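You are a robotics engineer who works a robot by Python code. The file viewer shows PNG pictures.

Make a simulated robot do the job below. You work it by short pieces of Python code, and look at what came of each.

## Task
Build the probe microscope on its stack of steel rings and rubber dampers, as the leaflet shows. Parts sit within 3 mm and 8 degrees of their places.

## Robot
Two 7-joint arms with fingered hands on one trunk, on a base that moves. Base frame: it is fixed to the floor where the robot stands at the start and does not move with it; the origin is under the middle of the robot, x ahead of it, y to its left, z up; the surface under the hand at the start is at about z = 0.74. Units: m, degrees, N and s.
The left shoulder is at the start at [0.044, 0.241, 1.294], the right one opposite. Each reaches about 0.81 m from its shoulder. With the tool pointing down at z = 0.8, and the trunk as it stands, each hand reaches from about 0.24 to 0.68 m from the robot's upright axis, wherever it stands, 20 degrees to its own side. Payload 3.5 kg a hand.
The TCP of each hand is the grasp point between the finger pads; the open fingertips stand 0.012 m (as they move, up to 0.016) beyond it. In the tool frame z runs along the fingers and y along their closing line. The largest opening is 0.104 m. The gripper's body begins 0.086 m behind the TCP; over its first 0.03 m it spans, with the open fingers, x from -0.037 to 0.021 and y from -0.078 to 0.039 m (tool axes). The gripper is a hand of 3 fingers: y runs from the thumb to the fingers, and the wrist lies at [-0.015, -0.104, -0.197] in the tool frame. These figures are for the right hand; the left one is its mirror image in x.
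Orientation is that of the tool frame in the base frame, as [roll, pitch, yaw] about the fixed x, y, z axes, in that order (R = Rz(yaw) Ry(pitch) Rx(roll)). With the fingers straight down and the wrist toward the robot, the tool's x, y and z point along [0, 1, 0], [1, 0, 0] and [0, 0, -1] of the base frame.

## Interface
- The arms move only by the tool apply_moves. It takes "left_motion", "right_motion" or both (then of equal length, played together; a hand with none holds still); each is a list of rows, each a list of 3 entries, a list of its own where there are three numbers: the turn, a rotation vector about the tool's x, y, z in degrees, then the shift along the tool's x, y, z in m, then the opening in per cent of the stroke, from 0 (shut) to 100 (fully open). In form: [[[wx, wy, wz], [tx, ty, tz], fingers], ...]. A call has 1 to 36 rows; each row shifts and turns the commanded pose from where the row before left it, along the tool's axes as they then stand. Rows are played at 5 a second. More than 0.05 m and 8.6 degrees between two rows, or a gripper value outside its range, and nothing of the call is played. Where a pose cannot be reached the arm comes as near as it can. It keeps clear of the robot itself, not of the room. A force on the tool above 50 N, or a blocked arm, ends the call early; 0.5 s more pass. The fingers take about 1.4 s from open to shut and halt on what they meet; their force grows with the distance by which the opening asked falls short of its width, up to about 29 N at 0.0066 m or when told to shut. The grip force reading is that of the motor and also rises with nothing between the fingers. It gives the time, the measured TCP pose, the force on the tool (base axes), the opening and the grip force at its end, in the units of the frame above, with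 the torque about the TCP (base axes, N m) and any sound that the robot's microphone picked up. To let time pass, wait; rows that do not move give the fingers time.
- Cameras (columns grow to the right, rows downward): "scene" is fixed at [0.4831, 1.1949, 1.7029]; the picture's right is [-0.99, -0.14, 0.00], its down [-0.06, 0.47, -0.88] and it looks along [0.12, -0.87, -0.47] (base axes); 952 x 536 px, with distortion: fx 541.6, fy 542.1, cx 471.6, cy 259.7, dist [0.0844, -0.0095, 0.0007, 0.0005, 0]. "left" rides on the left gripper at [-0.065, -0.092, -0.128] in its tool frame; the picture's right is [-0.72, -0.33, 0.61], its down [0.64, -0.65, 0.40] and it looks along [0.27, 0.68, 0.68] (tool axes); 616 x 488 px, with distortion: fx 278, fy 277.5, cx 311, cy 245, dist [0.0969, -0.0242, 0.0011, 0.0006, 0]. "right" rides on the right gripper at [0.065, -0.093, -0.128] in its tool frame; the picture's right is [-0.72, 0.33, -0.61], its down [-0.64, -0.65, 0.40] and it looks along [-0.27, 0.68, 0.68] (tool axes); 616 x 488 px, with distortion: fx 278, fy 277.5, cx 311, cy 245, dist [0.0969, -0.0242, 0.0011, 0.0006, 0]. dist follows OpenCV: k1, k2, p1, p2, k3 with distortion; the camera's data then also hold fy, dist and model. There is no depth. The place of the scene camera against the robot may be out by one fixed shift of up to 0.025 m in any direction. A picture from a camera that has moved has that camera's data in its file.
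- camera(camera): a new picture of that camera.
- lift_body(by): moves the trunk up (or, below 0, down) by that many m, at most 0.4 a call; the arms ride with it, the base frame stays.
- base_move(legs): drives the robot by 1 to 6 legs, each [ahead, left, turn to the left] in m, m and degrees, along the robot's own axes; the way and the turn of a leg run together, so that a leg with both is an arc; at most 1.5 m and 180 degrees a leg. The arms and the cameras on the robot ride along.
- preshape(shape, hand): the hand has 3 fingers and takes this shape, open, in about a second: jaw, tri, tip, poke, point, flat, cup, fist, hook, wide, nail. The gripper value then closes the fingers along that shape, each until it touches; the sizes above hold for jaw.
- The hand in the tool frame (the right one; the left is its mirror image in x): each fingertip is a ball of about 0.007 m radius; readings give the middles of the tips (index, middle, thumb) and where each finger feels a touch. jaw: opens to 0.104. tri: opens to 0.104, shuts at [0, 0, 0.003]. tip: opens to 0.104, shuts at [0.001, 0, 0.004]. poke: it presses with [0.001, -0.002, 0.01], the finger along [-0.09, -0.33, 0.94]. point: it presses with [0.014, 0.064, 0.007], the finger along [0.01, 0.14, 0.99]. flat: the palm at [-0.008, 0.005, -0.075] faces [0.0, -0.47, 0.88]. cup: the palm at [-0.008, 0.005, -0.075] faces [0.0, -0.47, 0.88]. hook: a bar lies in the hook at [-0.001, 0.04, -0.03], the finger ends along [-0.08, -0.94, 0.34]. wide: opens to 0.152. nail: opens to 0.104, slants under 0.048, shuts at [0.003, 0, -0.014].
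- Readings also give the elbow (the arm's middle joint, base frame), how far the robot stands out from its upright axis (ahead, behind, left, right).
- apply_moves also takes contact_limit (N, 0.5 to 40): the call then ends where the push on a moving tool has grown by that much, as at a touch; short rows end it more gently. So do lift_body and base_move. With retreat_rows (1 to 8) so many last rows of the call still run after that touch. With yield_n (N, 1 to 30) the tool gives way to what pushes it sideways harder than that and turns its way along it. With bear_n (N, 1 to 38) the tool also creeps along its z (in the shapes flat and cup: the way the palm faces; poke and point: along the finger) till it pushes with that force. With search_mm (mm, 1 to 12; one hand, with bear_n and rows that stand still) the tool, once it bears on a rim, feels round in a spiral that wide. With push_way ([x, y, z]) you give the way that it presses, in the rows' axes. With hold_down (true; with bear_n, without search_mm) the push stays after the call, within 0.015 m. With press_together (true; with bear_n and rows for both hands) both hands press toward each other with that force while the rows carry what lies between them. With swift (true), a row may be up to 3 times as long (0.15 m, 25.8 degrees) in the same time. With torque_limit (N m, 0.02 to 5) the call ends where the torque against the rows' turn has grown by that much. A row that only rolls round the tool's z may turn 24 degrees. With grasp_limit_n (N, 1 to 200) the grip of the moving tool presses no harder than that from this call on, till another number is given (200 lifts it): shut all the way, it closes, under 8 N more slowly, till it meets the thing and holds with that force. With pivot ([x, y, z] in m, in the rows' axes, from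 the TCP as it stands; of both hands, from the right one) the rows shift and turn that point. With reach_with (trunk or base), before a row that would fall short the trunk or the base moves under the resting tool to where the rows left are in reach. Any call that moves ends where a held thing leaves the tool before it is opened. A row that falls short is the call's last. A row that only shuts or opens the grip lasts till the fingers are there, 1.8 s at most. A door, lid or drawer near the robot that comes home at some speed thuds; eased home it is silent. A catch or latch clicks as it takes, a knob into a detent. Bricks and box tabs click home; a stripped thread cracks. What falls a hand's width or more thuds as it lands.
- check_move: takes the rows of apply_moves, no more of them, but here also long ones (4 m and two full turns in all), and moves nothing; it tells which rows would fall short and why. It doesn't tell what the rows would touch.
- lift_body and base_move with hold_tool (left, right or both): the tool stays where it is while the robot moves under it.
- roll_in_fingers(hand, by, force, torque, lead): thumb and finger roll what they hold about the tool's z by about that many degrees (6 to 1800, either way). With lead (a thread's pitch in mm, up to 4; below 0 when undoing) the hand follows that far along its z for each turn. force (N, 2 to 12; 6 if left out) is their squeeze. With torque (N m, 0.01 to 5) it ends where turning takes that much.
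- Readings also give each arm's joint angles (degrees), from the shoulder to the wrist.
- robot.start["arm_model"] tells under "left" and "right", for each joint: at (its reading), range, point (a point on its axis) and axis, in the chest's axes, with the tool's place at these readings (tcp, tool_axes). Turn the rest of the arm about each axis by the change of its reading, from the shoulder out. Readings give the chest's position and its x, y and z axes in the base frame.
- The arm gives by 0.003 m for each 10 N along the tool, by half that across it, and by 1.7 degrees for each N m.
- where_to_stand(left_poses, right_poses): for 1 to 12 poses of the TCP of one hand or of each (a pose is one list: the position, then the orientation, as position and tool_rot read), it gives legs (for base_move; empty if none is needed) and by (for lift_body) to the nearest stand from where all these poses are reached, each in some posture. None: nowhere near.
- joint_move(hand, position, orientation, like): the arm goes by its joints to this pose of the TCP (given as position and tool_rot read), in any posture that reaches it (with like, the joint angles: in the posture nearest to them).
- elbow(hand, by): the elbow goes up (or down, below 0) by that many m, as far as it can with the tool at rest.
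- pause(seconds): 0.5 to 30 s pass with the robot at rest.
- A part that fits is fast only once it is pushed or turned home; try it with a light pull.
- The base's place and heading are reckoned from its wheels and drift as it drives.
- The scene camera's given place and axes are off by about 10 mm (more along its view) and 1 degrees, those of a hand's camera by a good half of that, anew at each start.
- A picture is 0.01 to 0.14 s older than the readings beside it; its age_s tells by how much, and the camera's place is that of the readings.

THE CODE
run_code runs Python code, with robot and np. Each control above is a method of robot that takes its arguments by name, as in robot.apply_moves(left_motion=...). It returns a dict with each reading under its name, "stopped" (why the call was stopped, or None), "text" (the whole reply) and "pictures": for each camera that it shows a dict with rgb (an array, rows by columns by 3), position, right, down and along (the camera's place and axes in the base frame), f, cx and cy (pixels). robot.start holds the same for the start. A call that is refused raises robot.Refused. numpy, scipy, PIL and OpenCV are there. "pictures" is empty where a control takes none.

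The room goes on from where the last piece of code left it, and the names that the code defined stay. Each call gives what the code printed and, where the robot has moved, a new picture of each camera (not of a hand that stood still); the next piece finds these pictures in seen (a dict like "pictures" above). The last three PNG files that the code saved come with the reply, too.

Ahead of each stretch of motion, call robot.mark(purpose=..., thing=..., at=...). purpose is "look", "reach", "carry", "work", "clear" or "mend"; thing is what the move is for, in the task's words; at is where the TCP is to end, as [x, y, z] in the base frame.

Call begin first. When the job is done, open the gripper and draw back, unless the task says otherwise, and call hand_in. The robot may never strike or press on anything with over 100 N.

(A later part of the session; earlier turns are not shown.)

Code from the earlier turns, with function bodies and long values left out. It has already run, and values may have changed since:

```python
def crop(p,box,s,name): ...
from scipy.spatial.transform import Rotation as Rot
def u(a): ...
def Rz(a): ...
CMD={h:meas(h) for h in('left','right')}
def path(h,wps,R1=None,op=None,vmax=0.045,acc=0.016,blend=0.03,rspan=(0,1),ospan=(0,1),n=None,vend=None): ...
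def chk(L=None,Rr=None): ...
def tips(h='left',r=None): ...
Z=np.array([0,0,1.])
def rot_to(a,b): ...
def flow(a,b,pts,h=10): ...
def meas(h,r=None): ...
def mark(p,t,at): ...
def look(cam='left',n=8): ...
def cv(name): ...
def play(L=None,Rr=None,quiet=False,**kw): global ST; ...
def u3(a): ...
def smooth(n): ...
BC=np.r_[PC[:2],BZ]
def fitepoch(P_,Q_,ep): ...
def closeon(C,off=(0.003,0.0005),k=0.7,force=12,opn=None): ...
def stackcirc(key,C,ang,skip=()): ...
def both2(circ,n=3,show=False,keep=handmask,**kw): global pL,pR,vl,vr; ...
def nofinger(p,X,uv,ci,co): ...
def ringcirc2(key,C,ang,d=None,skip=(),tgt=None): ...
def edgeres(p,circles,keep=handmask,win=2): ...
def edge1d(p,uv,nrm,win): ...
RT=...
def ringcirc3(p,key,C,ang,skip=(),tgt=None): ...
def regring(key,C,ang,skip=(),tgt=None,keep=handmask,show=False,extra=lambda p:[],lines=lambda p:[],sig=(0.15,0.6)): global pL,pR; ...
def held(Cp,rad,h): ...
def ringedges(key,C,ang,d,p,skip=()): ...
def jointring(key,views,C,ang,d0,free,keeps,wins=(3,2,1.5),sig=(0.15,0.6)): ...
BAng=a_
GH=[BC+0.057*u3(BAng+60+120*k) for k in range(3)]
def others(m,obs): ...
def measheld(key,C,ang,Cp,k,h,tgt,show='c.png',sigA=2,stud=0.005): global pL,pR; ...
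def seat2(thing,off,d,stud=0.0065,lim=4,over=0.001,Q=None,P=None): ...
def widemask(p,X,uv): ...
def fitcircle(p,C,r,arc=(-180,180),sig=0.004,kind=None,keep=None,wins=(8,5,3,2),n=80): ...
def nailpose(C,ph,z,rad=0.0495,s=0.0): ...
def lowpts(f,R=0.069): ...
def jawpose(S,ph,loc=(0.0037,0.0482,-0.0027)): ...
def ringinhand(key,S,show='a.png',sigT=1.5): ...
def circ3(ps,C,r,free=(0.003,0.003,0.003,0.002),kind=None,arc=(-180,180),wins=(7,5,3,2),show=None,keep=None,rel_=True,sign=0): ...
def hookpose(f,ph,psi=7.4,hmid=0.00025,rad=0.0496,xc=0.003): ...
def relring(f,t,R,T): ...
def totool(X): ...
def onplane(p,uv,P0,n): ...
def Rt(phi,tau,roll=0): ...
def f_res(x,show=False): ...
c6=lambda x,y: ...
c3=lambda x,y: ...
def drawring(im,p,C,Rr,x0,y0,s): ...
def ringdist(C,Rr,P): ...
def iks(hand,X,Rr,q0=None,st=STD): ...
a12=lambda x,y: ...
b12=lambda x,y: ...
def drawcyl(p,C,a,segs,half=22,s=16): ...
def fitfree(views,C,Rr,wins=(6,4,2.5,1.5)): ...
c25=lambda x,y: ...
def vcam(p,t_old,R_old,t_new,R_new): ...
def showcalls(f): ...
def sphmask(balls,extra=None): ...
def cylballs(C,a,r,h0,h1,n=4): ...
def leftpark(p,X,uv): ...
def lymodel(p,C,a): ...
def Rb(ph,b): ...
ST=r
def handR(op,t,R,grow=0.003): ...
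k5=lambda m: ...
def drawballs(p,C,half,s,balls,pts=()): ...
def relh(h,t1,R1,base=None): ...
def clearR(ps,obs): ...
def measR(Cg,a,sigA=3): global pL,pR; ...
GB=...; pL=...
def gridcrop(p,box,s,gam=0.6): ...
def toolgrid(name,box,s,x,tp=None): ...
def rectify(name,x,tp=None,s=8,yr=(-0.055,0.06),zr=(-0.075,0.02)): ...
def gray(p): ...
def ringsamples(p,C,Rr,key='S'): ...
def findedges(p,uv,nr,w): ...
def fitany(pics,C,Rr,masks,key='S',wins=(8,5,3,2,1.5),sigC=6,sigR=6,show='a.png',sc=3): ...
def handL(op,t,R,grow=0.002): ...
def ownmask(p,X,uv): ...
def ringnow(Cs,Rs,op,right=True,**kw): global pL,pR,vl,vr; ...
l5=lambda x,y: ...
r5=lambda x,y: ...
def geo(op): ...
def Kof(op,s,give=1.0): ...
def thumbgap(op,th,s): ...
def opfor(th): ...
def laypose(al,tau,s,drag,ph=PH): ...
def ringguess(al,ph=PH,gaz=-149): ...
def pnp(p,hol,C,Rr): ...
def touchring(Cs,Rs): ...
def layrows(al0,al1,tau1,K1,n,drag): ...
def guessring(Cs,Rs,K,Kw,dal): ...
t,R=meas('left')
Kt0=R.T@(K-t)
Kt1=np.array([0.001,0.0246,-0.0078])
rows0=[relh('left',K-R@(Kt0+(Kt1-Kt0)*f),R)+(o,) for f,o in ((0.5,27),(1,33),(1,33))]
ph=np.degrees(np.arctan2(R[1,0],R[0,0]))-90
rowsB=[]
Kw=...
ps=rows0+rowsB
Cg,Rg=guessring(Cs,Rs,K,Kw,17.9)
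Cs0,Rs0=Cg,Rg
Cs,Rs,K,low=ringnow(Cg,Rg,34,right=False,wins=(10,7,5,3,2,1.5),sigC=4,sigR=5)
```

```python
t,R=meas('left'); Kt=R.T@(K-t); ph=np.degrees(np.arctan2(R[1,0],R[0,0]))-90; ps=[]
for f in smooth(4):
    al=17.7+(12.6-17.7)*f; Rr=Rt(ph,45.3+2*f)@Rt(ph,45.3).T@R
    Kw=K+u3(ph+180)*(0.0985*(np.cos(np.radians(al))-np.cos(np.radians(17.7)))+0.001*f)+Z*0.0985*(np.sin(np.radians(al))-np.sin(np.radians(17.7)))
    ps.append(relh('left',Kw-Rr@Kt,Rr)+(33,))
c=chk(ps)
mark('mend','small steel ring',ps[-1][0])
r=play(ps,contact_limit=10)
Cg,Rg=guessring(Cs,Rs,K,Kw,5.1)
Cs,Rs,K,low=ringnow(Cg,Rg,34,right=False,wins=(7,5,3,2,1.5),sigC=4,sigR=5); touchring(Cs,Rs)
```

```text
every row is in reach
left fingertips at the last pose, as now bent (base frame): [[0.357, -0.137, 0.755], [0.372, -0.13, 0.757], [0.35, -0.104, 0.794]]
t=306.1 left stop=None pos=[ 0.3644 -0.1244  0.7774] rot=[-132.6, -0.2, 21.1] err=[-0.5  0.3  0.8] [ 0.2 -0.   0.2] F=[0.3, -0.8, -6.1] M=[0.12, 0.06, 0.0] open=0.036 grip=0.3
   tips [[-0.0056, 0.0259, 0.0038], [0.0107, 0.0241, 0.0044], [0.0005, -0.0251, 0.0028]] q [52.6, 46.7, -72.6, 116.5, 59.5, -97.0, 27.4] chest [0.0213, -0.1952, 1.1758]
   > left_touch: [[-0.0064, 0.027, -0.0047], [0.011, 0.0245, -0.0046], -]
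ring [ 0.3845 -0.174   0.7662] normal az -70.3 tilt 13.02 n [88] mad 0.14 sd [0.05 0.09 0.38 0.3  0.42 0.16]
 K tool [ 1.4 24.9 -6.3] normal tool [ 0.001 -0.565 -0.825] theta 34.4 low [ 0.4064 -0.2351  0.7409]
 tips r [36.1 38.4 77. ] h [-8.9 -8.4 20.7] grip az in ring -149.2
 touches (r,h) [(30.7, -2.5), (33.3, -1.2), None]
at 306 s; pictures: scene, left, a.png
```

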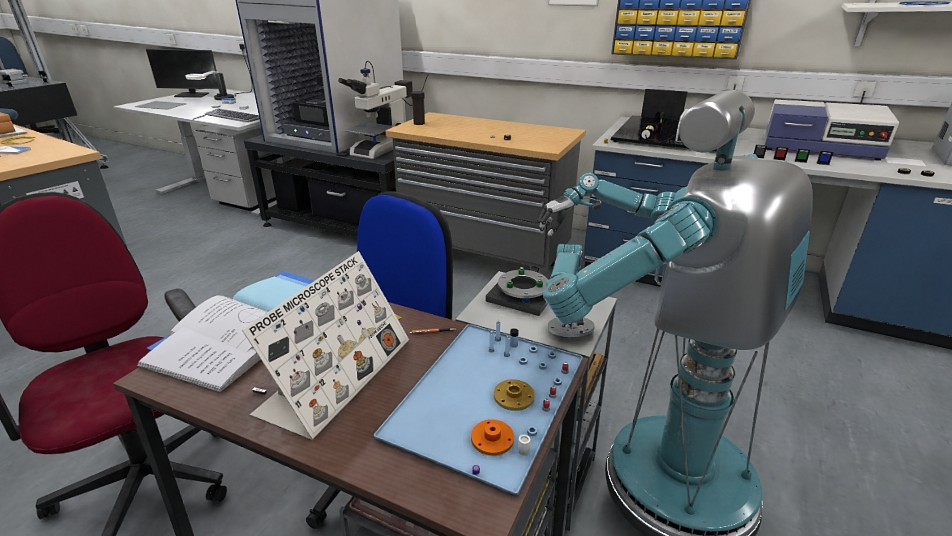

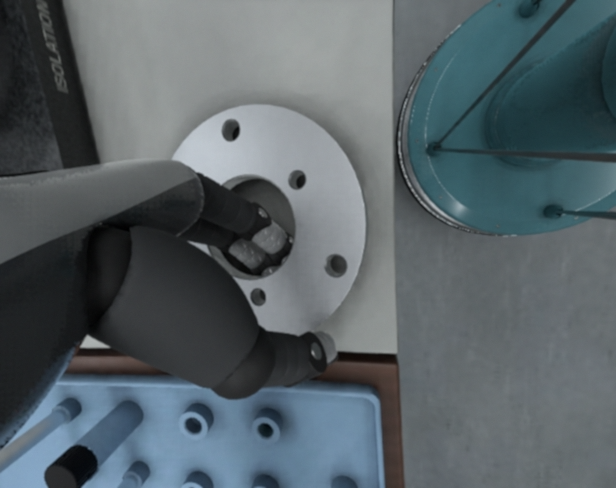

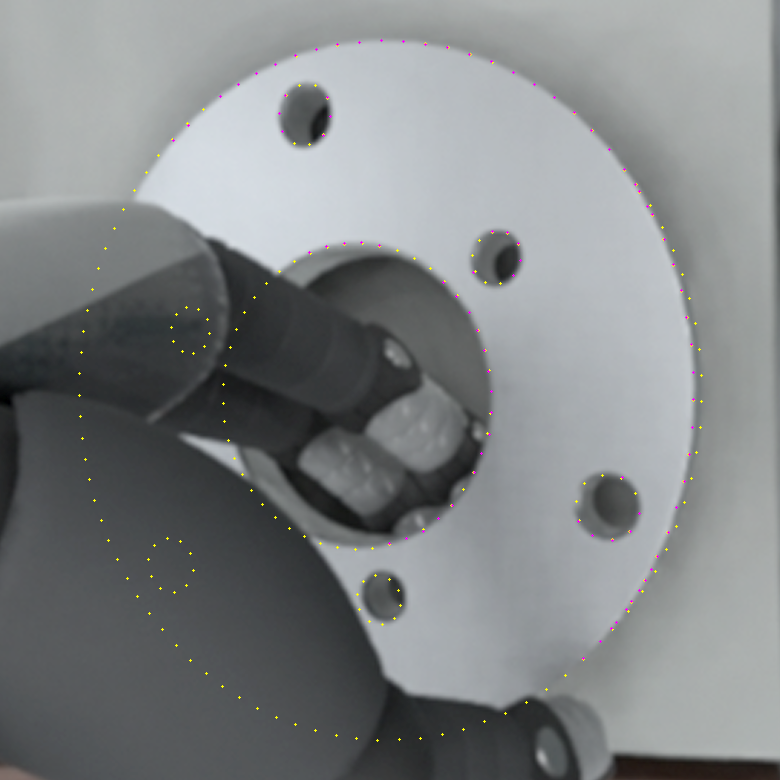

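```python
p0,Q0=CMD['left']
p1=p0+Z*0.0053
mark('mend','small steel ring',p1)
r=play([(p0+Z*0.003,Q0,33),(p1,Q0,33),(p1,Q0,0),(p1,Q0,0),(p1,Q0,0)],grasp_limit_n=12)
Cg,Rg=guessring(Cs,Rs,K,K+Z*0.007+u3(110)*0.002,-4)
Cs,Rs,K,low=ringnow(Cg,Rg,29,right=False,wins=(7,5,3,2,1.5),sigC=4,sigR=5); touchring(Cs,Rs)
```

```text
t=309.1 left stop=None pos=[ 0.3651 -0.1235  0.7817] rot=[-132.4, -0.2, 21.2] err=[ 0.3  1.2 -0.3] [0.3 0.  0.3] F=[0.2, -0.2, -0.4] M=[0.27, 0.08, 0.06] open=0.0254 grip=12.2
   tips [[-0.006, 0.0282, 0.0044], [0.0108, 0.0253, 0.0036], [0.0006, -0.0075, 0.0004]] q [53.0, 46.7, -72.3, 117.0, 60.1, -97.7, 27.7] chest [0.0214, -0.1952, 1.1758]
   > left_mean force: [0.03, 0.57, -0.62]
   > left_touch: [[-0.0056, 0.0278, -0.0034], [0.0106, 0.0266, -0.0033], [0.0027, -0.0065, 0.0073]]
ring [ 0.3839 -0.1754  0.7676] normal az -78.6 tilt 14.37 n [85] mad 0.16 sd [0.06 0.11 0.45 0.33 0.43 0.19]
 K tool [ 0.3 27.7 -6.2] normal tool [-0.036 -0.55  -0.834] theta 33.4 low [ 0.3966 -0.2385  0.7408]
 tips r [36.3 39.4 63.5] h [-8.9 -7.2 13.8] grip az in ring -150.5
 touches (r,h) [(32.3, -2.2), (34.7, -2.2), (66.5, 7.5)]
at 309 s; pictures: scene, left, a.png
```

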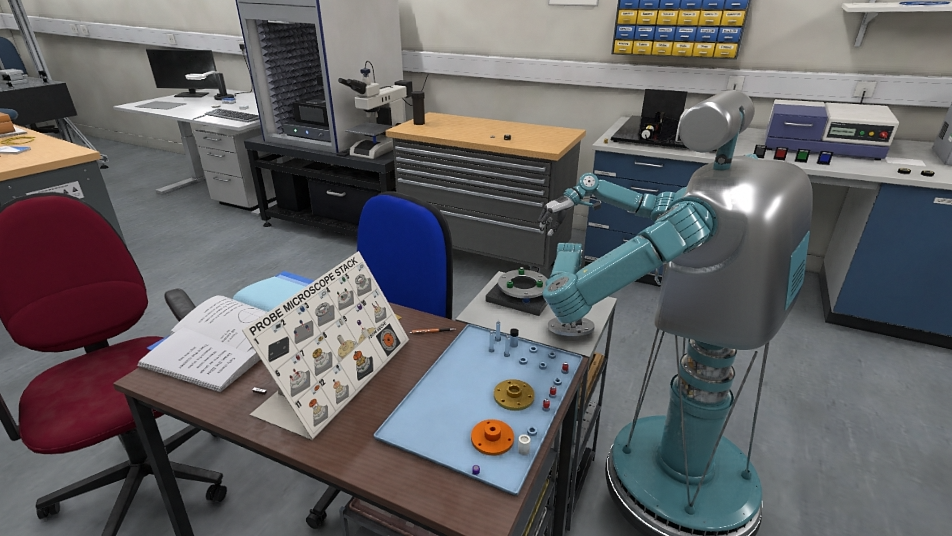

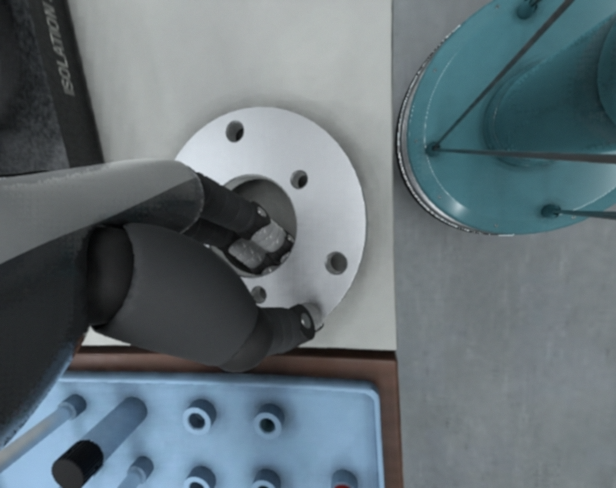

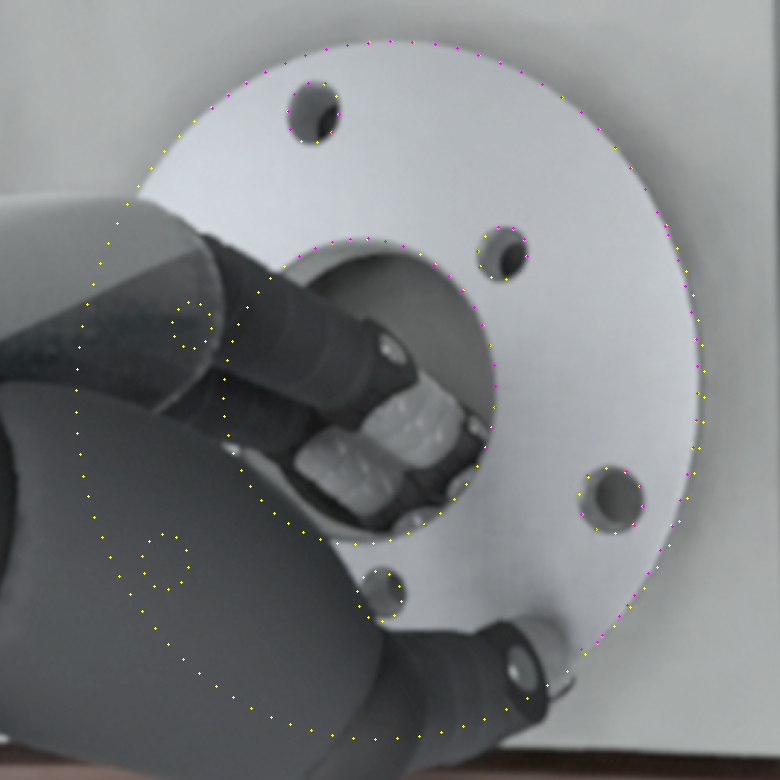

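```python
t,R=meas('left'); pA=pL
ps=[]
for f in (0.35,0.8,1):
    Q=Rot.from_rotvec(-R[:,0]*np.radians(5*f)).as_matrix()
    ps.append(relh('left',K+Q@(t-K)+Z*0.002*f,Q@R)+(0,))
mark('mend','small steel ring',ps[-1][0])
r=play(ps)
Cg=K+Q@(Cs-K)+Z*0.002; Rg=Q@Rs
Cs,Rs,K,low=ringnow(Cg,Rg,25,right=False,wins=(7,5,3,2,1.5),sigC=4,sigR=5); touchring(Cs,Rs)
HP=[(235,131),(299,179),(336,262),(259,295)]
print(flow(pA,pL,HP))
```

```text
t=310.2 left stop=None pos=[ 0.3645 -0.1232  0.7807] rot=[-136.9, -0.3, 20.7] err=[ 0.1 -0.  -1.2] [ 0.8  0.1 -0.2] F=[-0.7, 1.1, -3.7] M=[0.45, 0.16, 0.01] open=0.0252 grip=11.9
   tips [[-0.006, 0.0295, 0.0041], [0.0108, 0.0253, 0.0036], [0.0014, -0.0077, 0.0012]] q [51.5, 49.8, -71.5, 120.8, 57.8, -93.9, 27.7] chest [0.0215, -0.1952, 1.1758]
   > left_touch: [[-0.0058, 0.028, -0.0014], [0.0117, 0.029, -0.0038], [0.0014, -0.0049, 0.0071]]
ring [ 0.3825 -0.1748  0.769 ] normal az -83.9 tilt 12.64 n [86] mad 0.13 sd [0.06 0.11 0.45 0.35 0.39 0.15]
 K tool [ 0.4 26.8 -4.7] normal tool [-0.048 -0.512 -0.858] theta 30.8 low [ 0.3894 -0.2396  0.7442]
 tips r [33.2 37.6 63.2] h [-8.6 -6.8 12.6] grip az in ring -149.3
 touches (r,h) [(31.6, -3.1), (31.4, -2.4), (63.8, 6.1)]
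[[    nan     nan  0.    ]
 [    nan     nan  0.    ]
 [ 0.3967  1.3867  0.9613]
 [-0.5716 -0.7632  0.9743]]
at 310 s; pictures: scene, left, a.png
```

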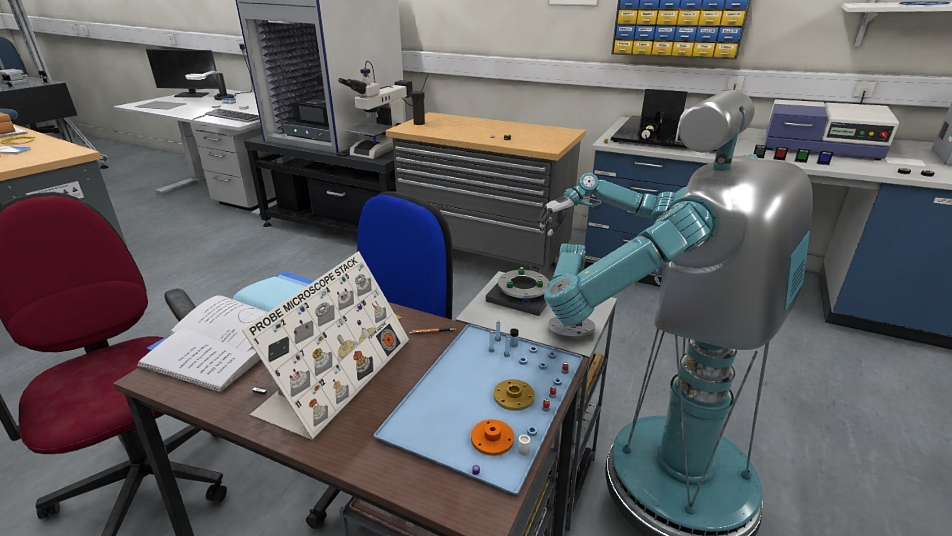

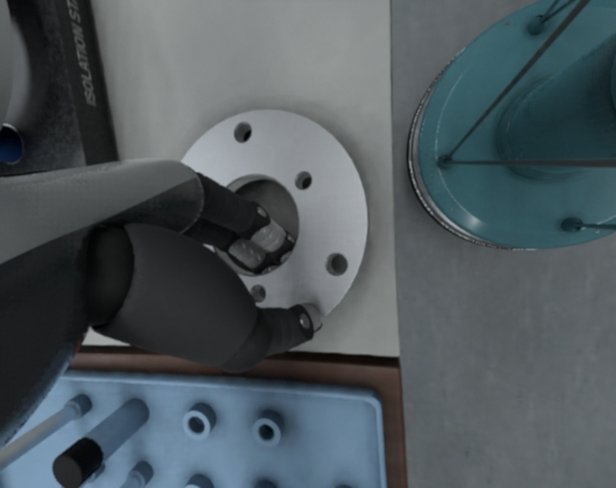

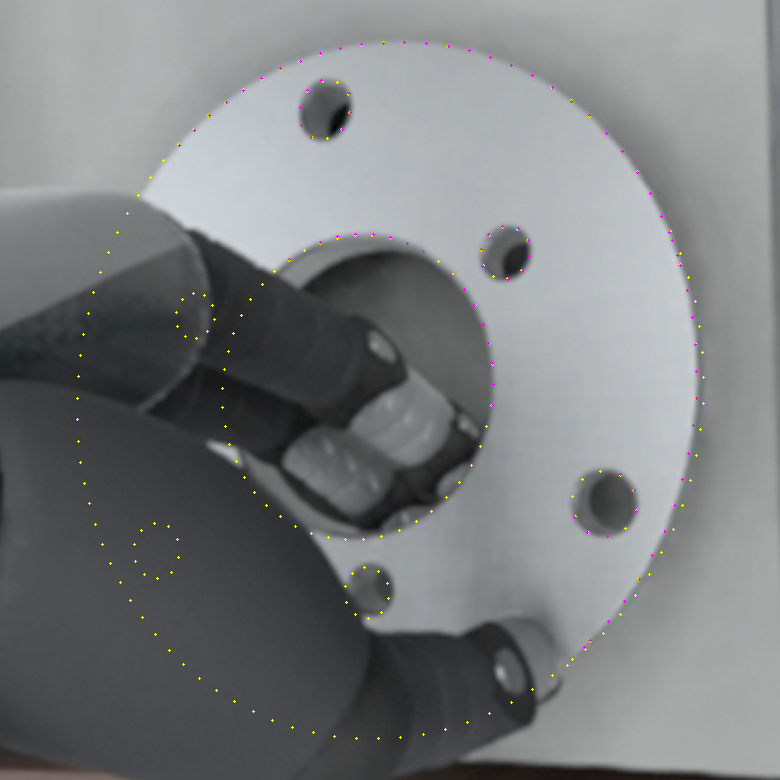

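```python
p0,Q0=CMD['left']; pA=pL
print(ST['time_s'],p0)
r=play([(p0,Q0,0)]*4,grasp_limit_n=22)
Cs,Rs,K,low=ringnow(Cs,Rs,22,right=False,wins=(10,7,5,3,2,1.5),sigC=4,sigR=6); touchring(Cs,Rs)
```

```text
310.2 [ 0.3644 -0.1231  0.7817]
t=311.1 left stop=None pos=[ 0.3644 -0.1232  0.7808] rot=[-136.8, -0.3, 20.7] err=[-0.  -0.  -0.9] [ 0.8  0.1 -0.2] F=[0.4, -0.1, -2.7] M=[0.47, 0.11, -0.01] open=0.024 grip=22.2
   tips [[-0.0065, 0.0278, 0.0042], [0.0101, 0.0234, 0.0041], [-0.0004, -0.0067, 0.0013]] q [51.5, 49.8, -71.5, 120.8, 57.9, -93.9, 27.7] chest [0.0215, -0.1952, 1.1758]
   > left_mean force: [-0.08, 0.01, -2.79]
   > left_touch: [[-0.0057, 0.0278, -0.0045], [0.0112, 0.0259, -0.0042], [0.0037, -0.006, 0.0068]]
ring [ 0.3822 -0.1755  0.7716] normal az -88.9 tilt 10.71 n [84] mad 0.15 sd [0.06 0.09 0.43 0.34 0.37 0.14]
 K tool [ 0.3 26.4 -6.1] normal tool [-0.055 -0.545 -0.837] theta 33.1 low [ 0.3835 -0.2414  0.749 ]
 tips r [35.5 40.  62.3] h [-9.  -7.5 11.8] grip az in ring -149.5
 touches (r,h) [(30.6, -1.8), (34.1, -2.0), (64.9, 6.6)]
at 311 s; pictures: scene, a.png
```

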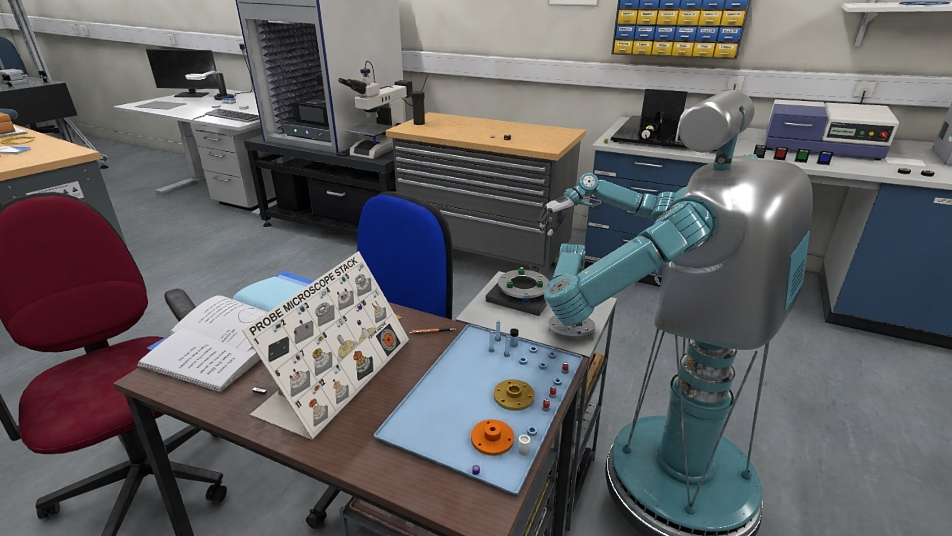

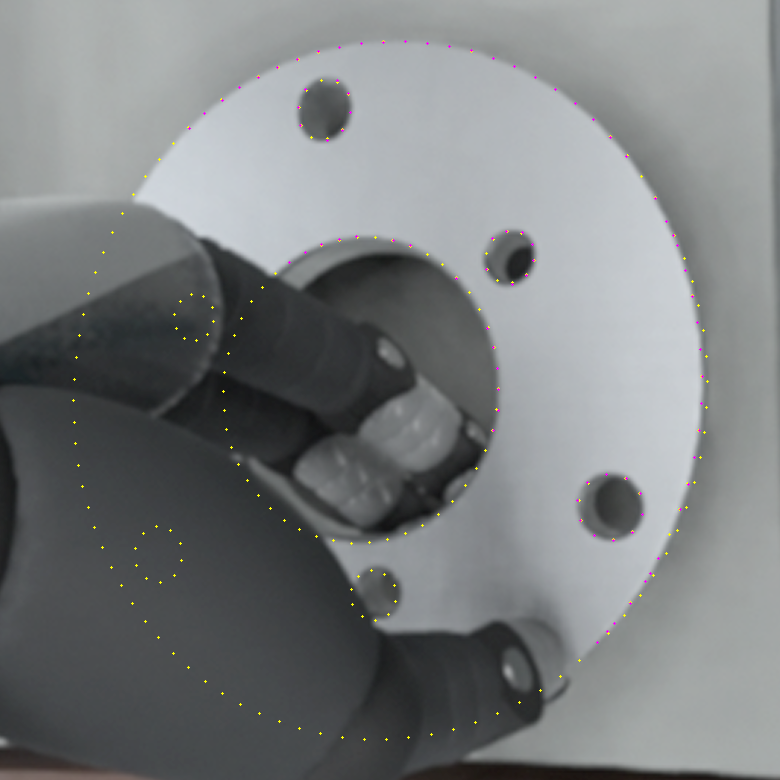

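```python
def ringang(Rs): 
    Q=rot_to(Rs[:,2],Z)@Rs; return np.degrees(np.arctan2(Q[1,0],Q[0,0]))
t,R=meas('left'); pA=pL
print('ang',ringang(Rs))
Rgoal=Rz(-79.3)
Qf=Rgoal@Rs.T; rv=Rot.from_matrix(Qf).as_rotvec(); print(np.degrees(rv))
Cgoal=Cs+np.array([0.012,-0.022,0.010])
ps=[]
for f in smooth(8):
    Q=Rot.from_rotvec(rv*f).as_matrix(); Cc=Cs+(Cgoal-Cs)*f
    ps.append(relh('left',Cc+Q@(t-Cs),Q@R)+(0,))
print([round(float((p+Q@np.array([0.01,0.024,0.004]))[2]),4) for p,Q,_ in ps]); c=chk(ps)
mark('carry','small steel ring',ps[-1][0])
r=play(ps)
Cs,Rs,K,low=ringnow(Cgoal,Rgoal,22,right=False,wins=(10,7,5,3,2,1.5),sigC=4,sigR=6); touchring(Cs,Rs); print('ang',ringang(Rs))
```

```text
ang -102.69785111822202
[-10.5132  -2.3962  23.3293]
[0.7625, 0.7628, 0.7631, 0.7636, 0.764, 0.7644, 0.7647, 0.7649]
every row is in reach
left fingertips at the last pose, as now bent (base frame): [[0.358, -0.173, 0.765], [0.368, -0.159, 0.766], [0.345, -0.148, 0.786]]
t=312.9 left stop=None pos=[ 0.357  -0.1561  0.7806] rot=[-147.0, 3.5, 43.7] err=[ 0.2 -0.4 -1. ] [ 0.3  0.6 -0.3] F=[0.1, -0.8, -3.7] M=[0.41, 0.36, -0.03] open=0.024 grip=21.4
   tips [[-0.0065, 0.0278, 0.0042], [0.0106, 0.0221, 0.0043], [-0.0004, -0.0067, 0.0013]] q [45.1, 53.0, -65.1, 125.1, 53.3, -85.2, 49.3] chest [0.0215, -0.1953, 1.1758]
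   > left_touch: [[-0.006, 0.0264, -0.0046], [0.0114, 0.0258, -0.004], [0.0032, -0.0062, 0.0069]]
ring [ 0.394  -0.1987  0.782 ] normal az 123.4 tilt 0.56 n [79] mad 0.16 sd [0.08 0.09 0.44 0.44 0.31 0.13]
 K tool [-0.4 26.7 -6.7] normal tool [-0.059 -0.552 -0.832] theta 33.6 low [ 0.3561 -0.1412  0.7713]
 tips r [36.  42.1 62.7] h [-9.3 -7.3 11.8] grip az in ring -150.3
 touches (r,h) [(32.2, -1.3), (35.1, -2.5), (65.6, 6.6)]
ang -78.88511772358731
at 313 s; pictures: scene, left, a.png
```

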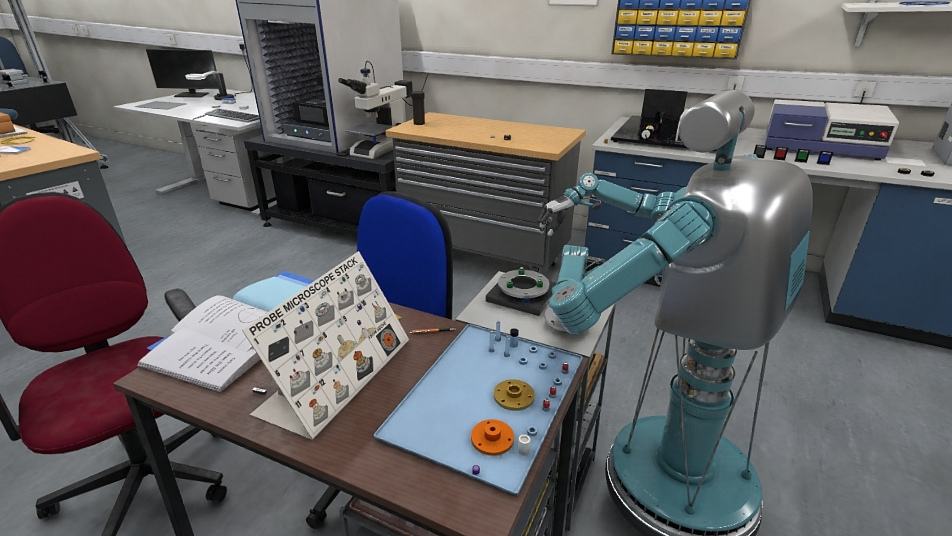

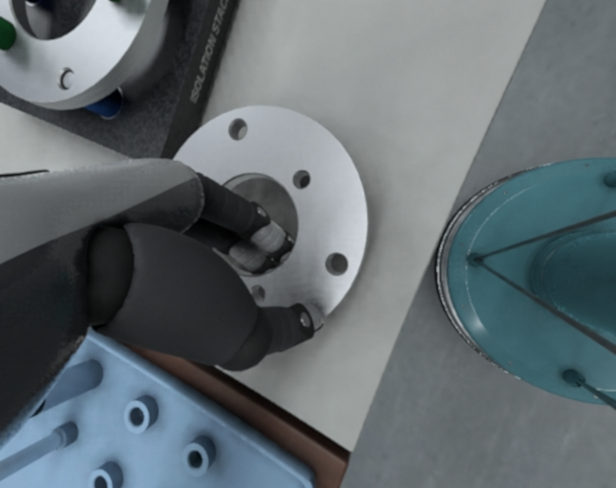

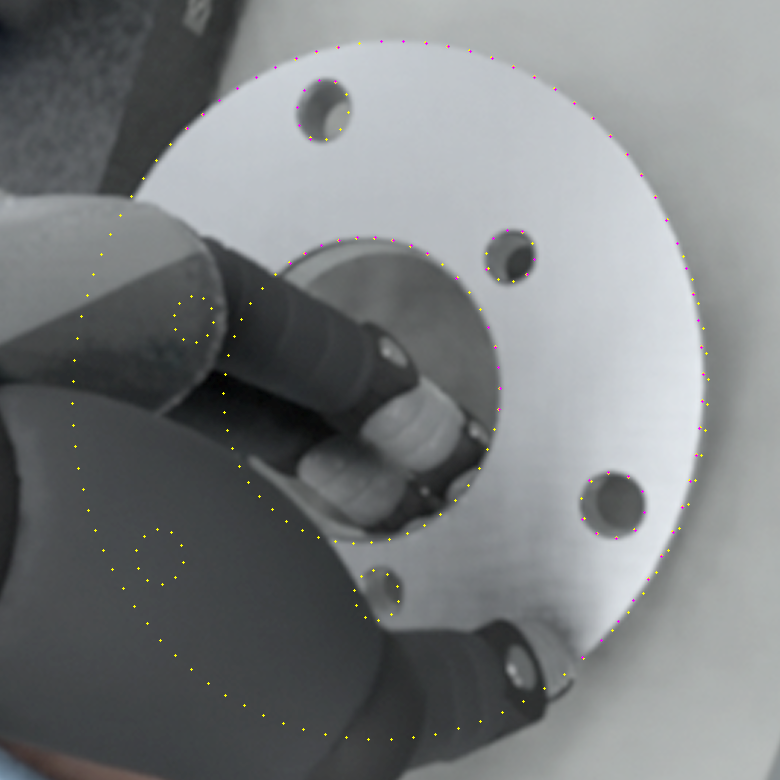

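```python
p0,Q0=CMD['left']; pA=pL
ps=[(p0+Z*d,Q0,0) for d in (0.003,0.008,0.012)]
mark('carry','small steel ring',ps[-1][0])
r=play(ps+[ps[-1]]*2)
Cs,Rs,K,low=ringnow(Cs+Z*0.012,Rs,22,right=False,wins=(7,5,3,2,1.5),sigC=4,sigR=6); touchring(Cs,Rs); print('ang',ringang(Rs))
print(flow(pA,pL,[(238,128),(301,179),(336,263)]))
```

```text
t=314.8 left stop=None pos=[ 0.3573 -0.1554  0.7937] rot=[-147.8, 3.3, 43.8] err=[0.5 0.4 0.2] [-0.2 -0.2 -0.1] F=[-0.4, 0.0, -9.2] M=[0.4, 0.32, 0.03] open=0.0239 grip=21.6
   tips [[-0.0065, 0.0278, 0.0042], [0.0106, 0.0221, 0.0043], [-0.0004, -0.0067, 0.0013]] q [45.9, 53.7, -64.2, 127.3, 54.0, -86.4, 50.2] chest [0.0215, -0.1952, 1.1758]
   > left_mean force: [-0.06, -0.05, -8.81]
   > left_touch: [[-0.0054, 0.0268, -0.0041], [0.0117, 0.0267, -0.0037], [0.003, -0.0058, 0.0091]]
ring [ 0.3943 -0.1983  0.7949] normal az 132.6 tilt 2.12 n [80] mad 0.16 sd [0.08 0.1  0.45 0.45 0.36 0.16]
 K tool [-0.7 27.7 -5.7] normal tool [-0.057 -0.563 -0.825] theta 34.3 low [ 0.3478 -0.1478  0.7824]
 tips r [36.3 42.5 62.9] h [-7.9 -5.7 13.6] grip az in ring -149.9
 touches (r,h) [(32.3, -0.5), (35.1, -1.8), (66.7, 6.4)]
ang -79.04747851284768
[[-0.0253 -0.0938  0.9916]
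 [ 0.4659  0.339   0.8069]
 [ 0.0824  0.0192  0.976 ]]
at 315 s; pictures: scene, left, a.png
```

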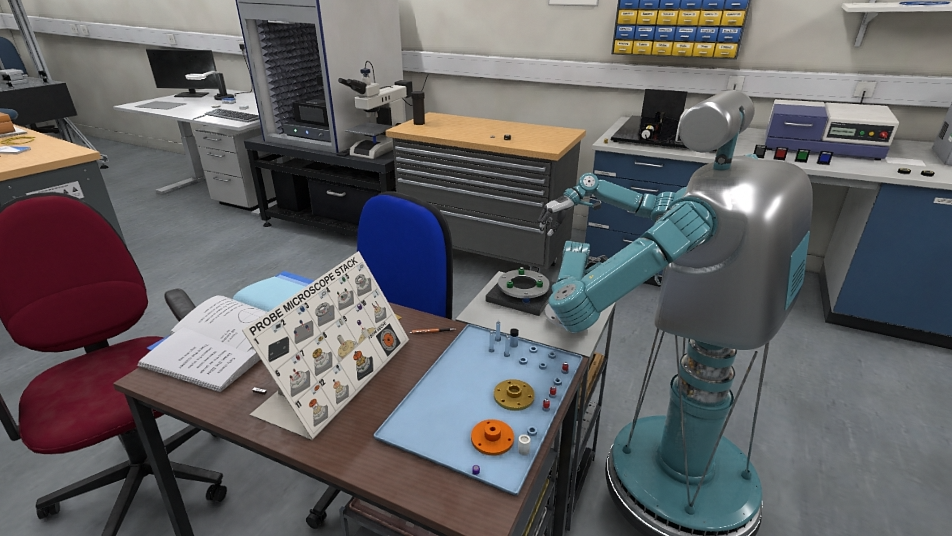

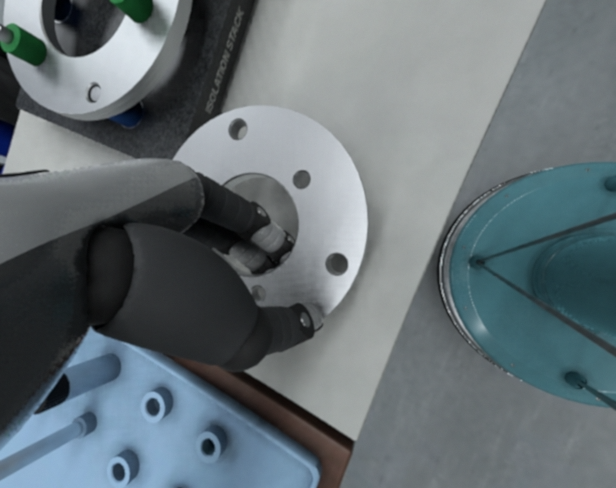

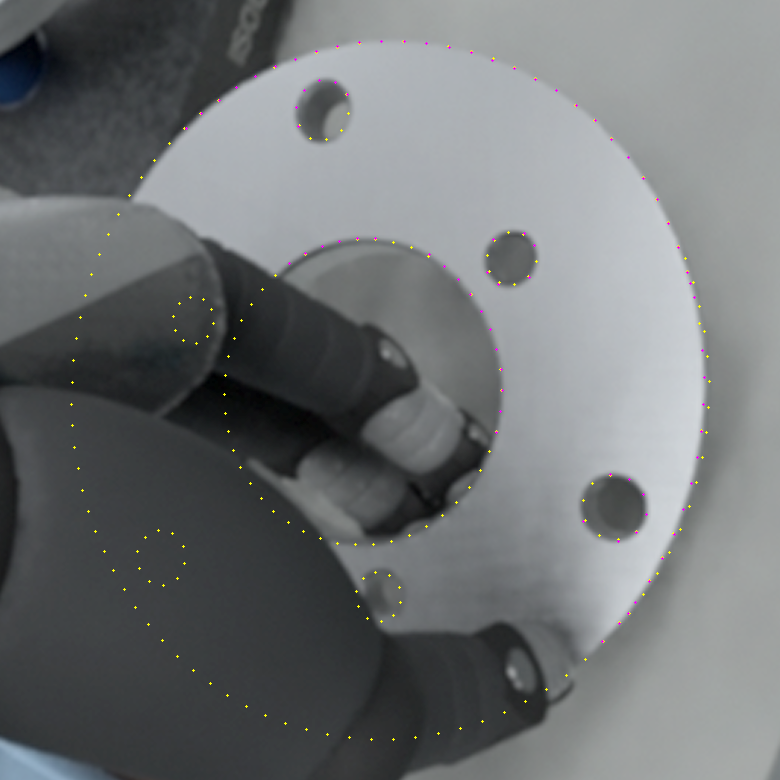

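```python
t,R=meas('left'); pA=pL
a_est=Z+0.75*(Rs[:,2]-Z); a_est/=np.linalg.norm(a_est)
Qf=Rz(-79.3-ringang(Rs))@rot_to(a_est,Z)
Cgoal=np.r_[BC[:2],0.8335]
t1,R1=relh('left',Cgoal+Qf@(t-Cs),Qf@R)
p0,Q0=CMD['left']; zf=t1[2]+0.020
ps=path('left',[np.r_[p0[:2]+[0.012,-0.012],zf],np.r_[t1[:2]+[-0.003,0.003],zf],t1],R1,0,vmax=0.028,acc=0.007,blend=0.018,rspan=(0,0.5))
locS=R.T@(Cs-t); RlS=R.T@Rs
for p,Q,o in ps:
    C=p+Q@locS; T=p+np.array([[-0.0065,0.0278,0.0042],[0.0106,0.0221,0.0043]])@Q.T
    print(C.round(3),'tips low %.3f'%(T[:,2].min()-0.008),'edge to stack %.3f'%(np.linalg.norm(C[:2]-BC[:2])-0.069-0.0856))
c=chk(ps)
mark('carry','small steel ring',t1)
r=play(ps)
vl=look('left',2); vr=look('right',2); pL=cv(vl); pR=cv(vr)
print(flow(pA,pL,[(238,128),(301,179),(336,263)]))
crop(pR,(20,60,300,340),3.2,'b.png')
```

```text
[ 0.395 -0.199  0.799] tips low 0.772 edge to stack 0.059
[ 0.397 -0.202  0.809] tips low 0.782 edge to stack 0.056
[ 0.4   -0.205  0.826] tips low 0.799 edge to stack 0.052
[ 0.407 -0.211  0.848] tips low 0.821 edge to stack 0.043
[ 0.423 -0.229  0.854] tips low 0.827 edge to stack 0.018
[ 0.44  -0.249  0.853] tips low 0.827 edge to stack -0.008
[ 0.458 -0.268  0.853] tips low 0.827 edge to stack -0.034
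[ 0.475 -0.287  0.853] tips low 0.827 edge to stack -0.060
[ 0.493 -0.306  0.853] tips low 0.827 edge to stack -0.086
[ 0.51  -0.326  0.853] tips low 0.827 edge to stack -0.112
[ 0.526 -0.343  0.853] tips low 0.827 edge to stack -0.135
[ 0.536 -0.354  0.846] tips low 0.820 edge to stack -0.150
[ 0.539 -0.357  0.837] tips low 0.811 edge to stack -0.154
[ 0.539 -0.357  0.833] tips low 0.807 edge to stack -0.154
every row is in reach
left fingertips at the last pose, as now bent (base frame): [[0.505, -0.329, 0.818], [0.515, -0.314, 0.819], [0.492, -0.305, 0.839]]
t=318.0 left stop=None pos=[ 0.5018 -0.3144  0.834 ] rot=[-146.1, 3.5, 43.9] err=[-0.5  0.1  0.4] [-0.2  0.1  0.1] F=[-0.7, 0.0, -8.8] M=[0.42, 0.32, 0.01] open=0.0227 grip=22.0
   tips [[-0.0048, 0.0255, 0.0028], [0.0109, 0.0202, 0.0026], [0.0, -0.0048, 0.0012]] q [69.6, 23.1, -63.2, 74.1, 62.0, -90.8, 27.7] chest [0.0217, -0.1954, 1.1756]
   > left_touch: [[-0.0062, 0.0283, -0.0073], [0.0102, 0.0202, -0.0014], [0.0005, -0.0041, 0.0073]]
[[nan nan  0.]
 [nan nan  0.]
 [nan nan  0.]]
at 318 s; pictures: scene, left, b.png
```

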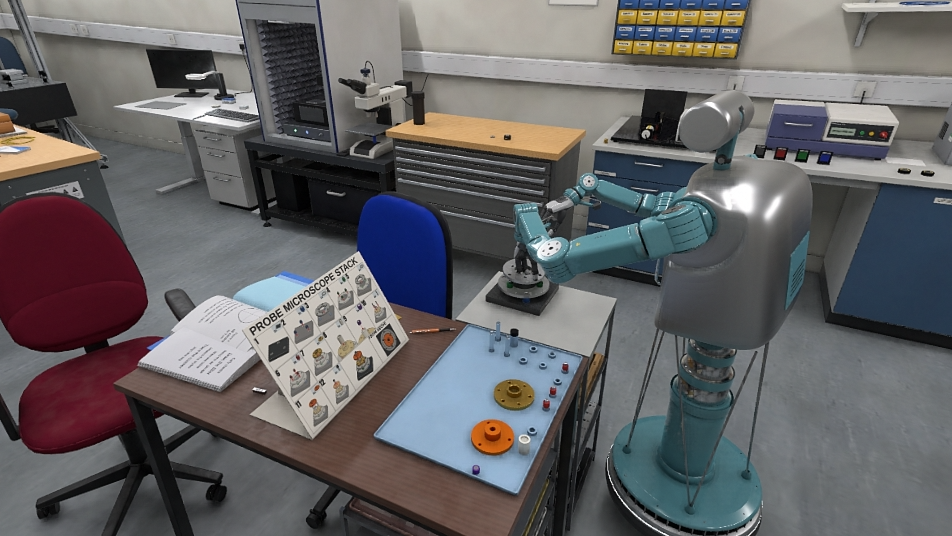

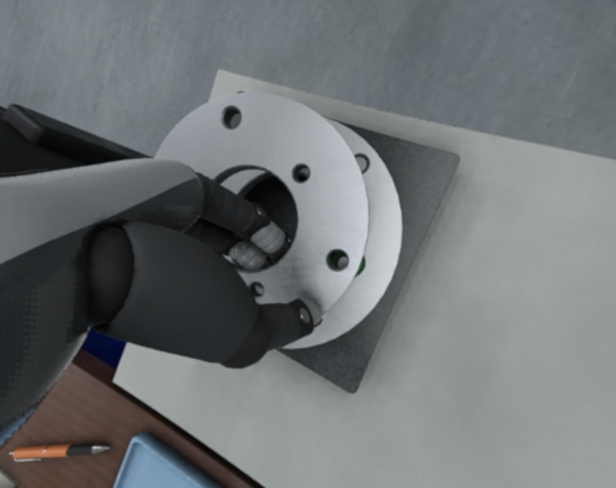

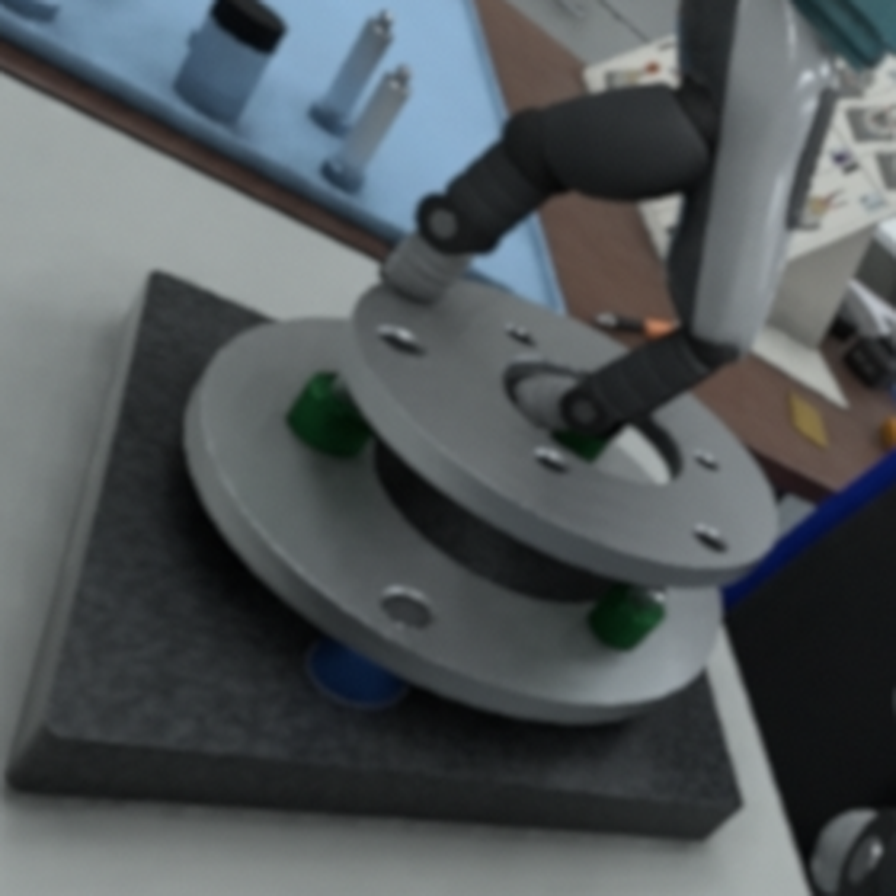

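```python
def discmask(C,Rr,ro,mg=0.002,th=0.010,ri=0.0):
    def m(p,X,uv):
        o=np.array(p['position']); ok=np.ones(len(X),bool); a=Rr[:,2]
        for h in (0,-th):
            d=X-o; s=((C+a*h-o)@a)/(d@a); P=o+d*s[:,None]-C-a*h; rr=np.linalg.norm(P,axis=1)
            ok&=~((s<0.999)&(s>0)&(rr<ro+mg)&(rr>ri-mg))
        return ok
    return m
def both(*ms): return lambda p,X,uv: np.logical_and.reduce([m(p,X,uv) for m in ms])
def measring(Cs,Rs,op=22,wins=(5,3,2,1.5),new=True):
    global vl,vr,pL,pR
    if new: vl=look('left',3); vr=look('right',3)
    t,R=meas('left'); HB=handL(op,t,R,0.003)
    mk=both(sphmask(HB+GB),discmask(Cs,Rs,0.069,0.003))
    jointring('B',[vl,vr],BC,BAng,RT['B'],{},[both(mk,ownmask),mk])
    pL=cv(vl); pR=cv(vr)
    Cs,Rs=fitany([pL,pR],Cs,Rs,[sphmask(HB,ownmask),sphmask(HB)],wins=wins,sigC=4,sigR=4)
    an=ringang(Rs); print(' ang %.2f'%an,'lean',np.degrees(Rs[:2,2]).round(2),'centre',((Cs-BC)*1000).round(1))
    for k,ra in ((0,120),(1,240),(2,0)):
        H=Cs+Rs@np.r_[0.057*u(ra),-0.010]; print('  hole',k,((H-np.r_[GH[k][:2],0.7916+0.0155+0.008])*1000).round(1))
    return Cs,Rs
Cg,Rg=pnp(pL,[((0.057,-120),(337.5,259.5)),((0.041,-60),(301.5,172.5)),((0.057,0),(232,117)),((0.041,180),(257,289))],Cgoal,Rz(-79.3))
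Cs,Rs=fitany([pL,pR],Cg,Rg,[sphmask(handL(22,*meas('left'),0.003),ownmask),sphmask(handL(22,*meas('left'),0.003))],wins=(8,5,3,2),show=None)
Cs,Rs=measring(Cs,Rs,new=False); touchring(Cs,Rs)
L=(tips('left')-Cs)@Rs; print(np.hypot(L[:,0],L[:,1])*1000,(L[:,2]+0.01)*1000)
```

```text
[ 0.1 -0.  -0.1  0.1  0.1 -0.  -0.  -0. ]
ring [ 0.5416 -0.3595  0.8376] normal az 129.7 tilt 6.36 n [78, 136] mad 0.29 sd [0.06 0.06 0.15 0.17 0.14 0.14]
left174 [-0.06 -0.09  0.  ] [ 0.4 -0.2 -0.1] mad 0.21 o2f:0.7 o2n:0.0 on:-0.1
right175 [ 0.09 -0.06 -0.06] [-0.1  0.2 -0.3] mad 0.16 cn:0.1 o2f:-0.3 o2n:-0.4 of:-0.0 on:0.1
[ 0.5394 -0.3572  0.7916] -19.3 {'ro': np.float64(85.64), 'ri': np.float64(43.62), 'ho': np.float64(6.11), 'hi': np.float64(5.01), 'c': 0.8, 'Ro': np.float64(72.18), 'Ri': np.float64(57.0), 'e_on': np.float64(-0.55), 'e_f': np.float64(-0.38)}
ring [ 0.541  -0.36    0.8376] normal az 129.8 tilt 6.06 n [77, 119] mad 0.25 sd [0.06 0.06 0.1  0.12 0.13 0.14]
 ang -80.03 lean [-3.87  4.65] centre [ 1.6 -2.9 46. ]
  hole 0 [ 2.8 -4.2 12.6]
  hole 1 [ 2.7 -3.2  7.4]
  hole 2 [ 1.4 -3.6 17.8]
 touches (r,h) [(34.0, 0.5), (45.6, 0.3), (68.1, 9.7)]
[42.5221 48.1972 64.7104] [-5.5039 -2.8032 14.8926]
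at 318 s; pictures: a.png
```

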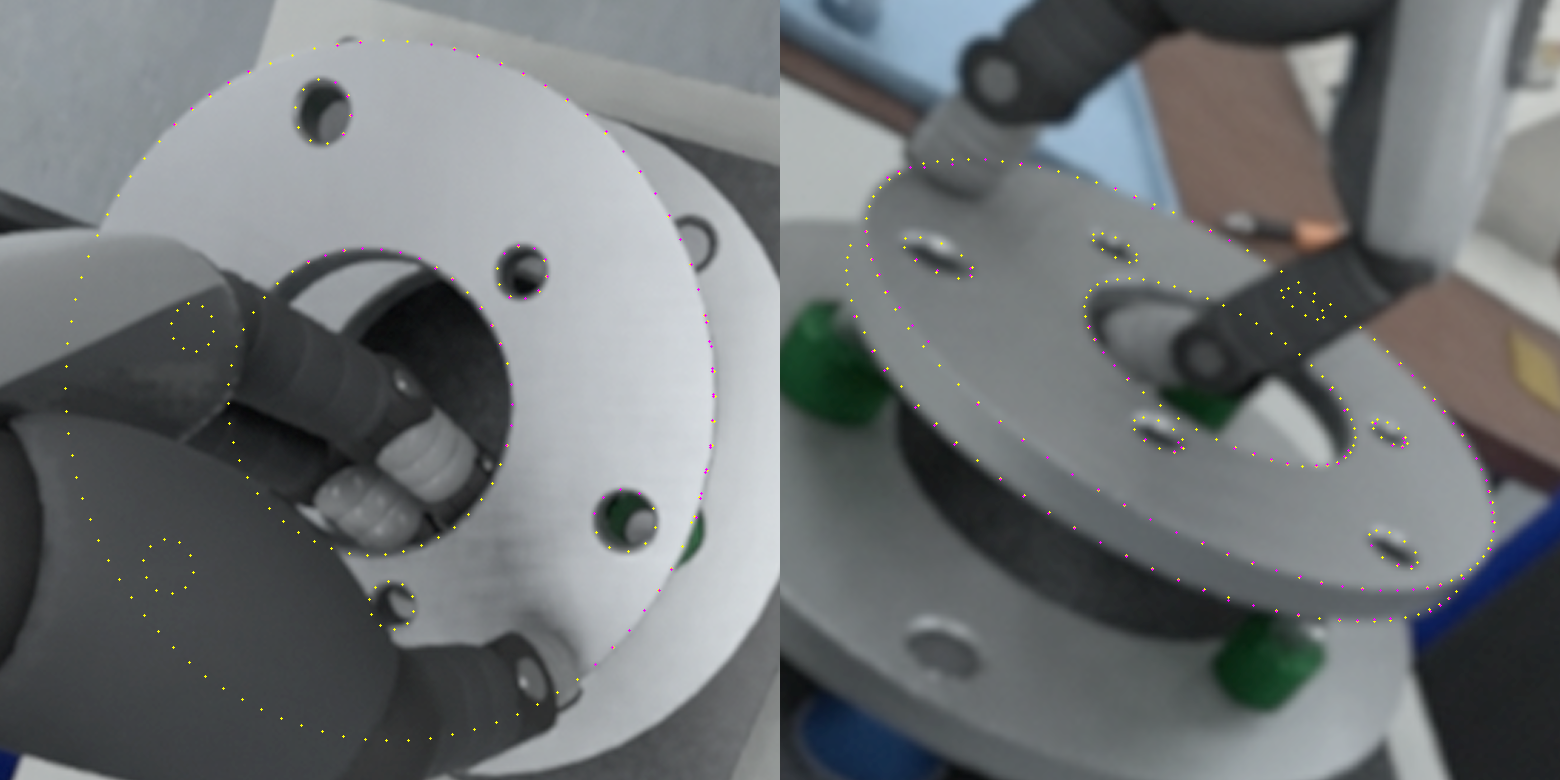

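```python
def ringmove(Cs,Rs,Cgoal,angoal,n,lead=1.0):
    t,R=meas('left'); Qf=Rz(angoal-ringang(Rs))@rot_to(Rs[:,2],Z); rv=Rot.from_matrix(Qf).as_rotvec(); ps=[]
    for f in smooth(n):
        g_=min(1,f*lead); Q=Rot.from_rotvec(rv*g_).as_matrix(); Cc=Cs+(Cgoal-Cs)*np.array([g_,g_,f])
        ps.append(relh('left',Cc+Q@(t-Cs),Q@R)+(0,))
    return ps,Qf@Rs
ZS=0.7916+0.0155+0.008+0.010   # ring top when its underside is level with the stud tops
Cgoal=np.r_[BC[:2],ZS+0.0045]
ps,Rg=ringmove(Cs,Rs,Cgoal,-79.3,5,1.2); c=chk(ps)
mark('carry','small steel ring',ps[-1][0])
r=play(ps)
Cs,Rs=measring(Cgoal,Rg); touchring(Cs,Rs)
```

```text
every row is in reach
left fingertips at the last pose, as now bent (base frame): [[0.502, -0.324, 0.815], [0.51, -0.31, 0.818], [0.49, -0.305, 0.836]]
t=319.4 left stop=None pos=[ 0.4993 -0.3127  0.8333] rot=[-140.3, 2.9, 44.9] err=[-0.7 -0.7  1.2] [-0.2 -0.3  0.1] F=[0.4, 0.4, -8.9] M=[0.4, 0.33, 0.03] open=0.0227 grip=21.6
   tips [[-0.0048, 0.0255, 0.0028], [0.0109, 0.0202, 0.0026], [0.0, -0.0048, 0.0012]] q [71.4, 19.3, -64.0, 66.2, 63.7, -94.5, 25.6] chest [0.0217, -0.1954, 1.1756]
   > left_touch: [[-0.0065, 0.0287, -0.0073], [0.0116, 0.0195, -0.0017], [0.0013, -0.0032, 0.0065]]
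left176 [-0.    0.04  0.01] [-0.2 -0.1  0.3] mad 0.19 o2f:0.7 o2n:-0.0 on:0.0
right177 [ 0.05 -0.04 -0.02] [-0.   0.4 -0.3] mad 0.13 cn:0.1 o2f:-0.4 o2n:-0.2 of:-0.0 on:0.1
[ 0.5394 -0.3572  0.7916] -19.3 {'ro': np.float64(85.64), 'ri': np.float64(43.62), 'ho': np.float64(6.11), 'hi': np.float64(5.01), 'c': 0.8, 'Ro': np.float64(72.18), 'Ri': np.float64(57.0), 'e_on': np.float64(-0.55), 'e_f': np.float64(-0.38)}
ring [ 0.5392 -0.3573  0.8296] normal az -174.2 tilt 0.55 n [78, 119] mad 0.27 sd [0.06 0.06 0.13 0.14 0.14 0.16]
 ang -79.49 lean [-0.55 -0.06] centre [-0.2 -0.2 38. ]
  hole 0 [ 0.  -0.3  5. ]
  hole 1 [-0.  0.  4.]
  hole 2 [-0.3 -0.2  4.6]
 touches (r,h) [(33.4, 1.5), (45.8, 2.1), (66.5, 11.0)]
at 319 s; pictures: scene, left, a.png
```

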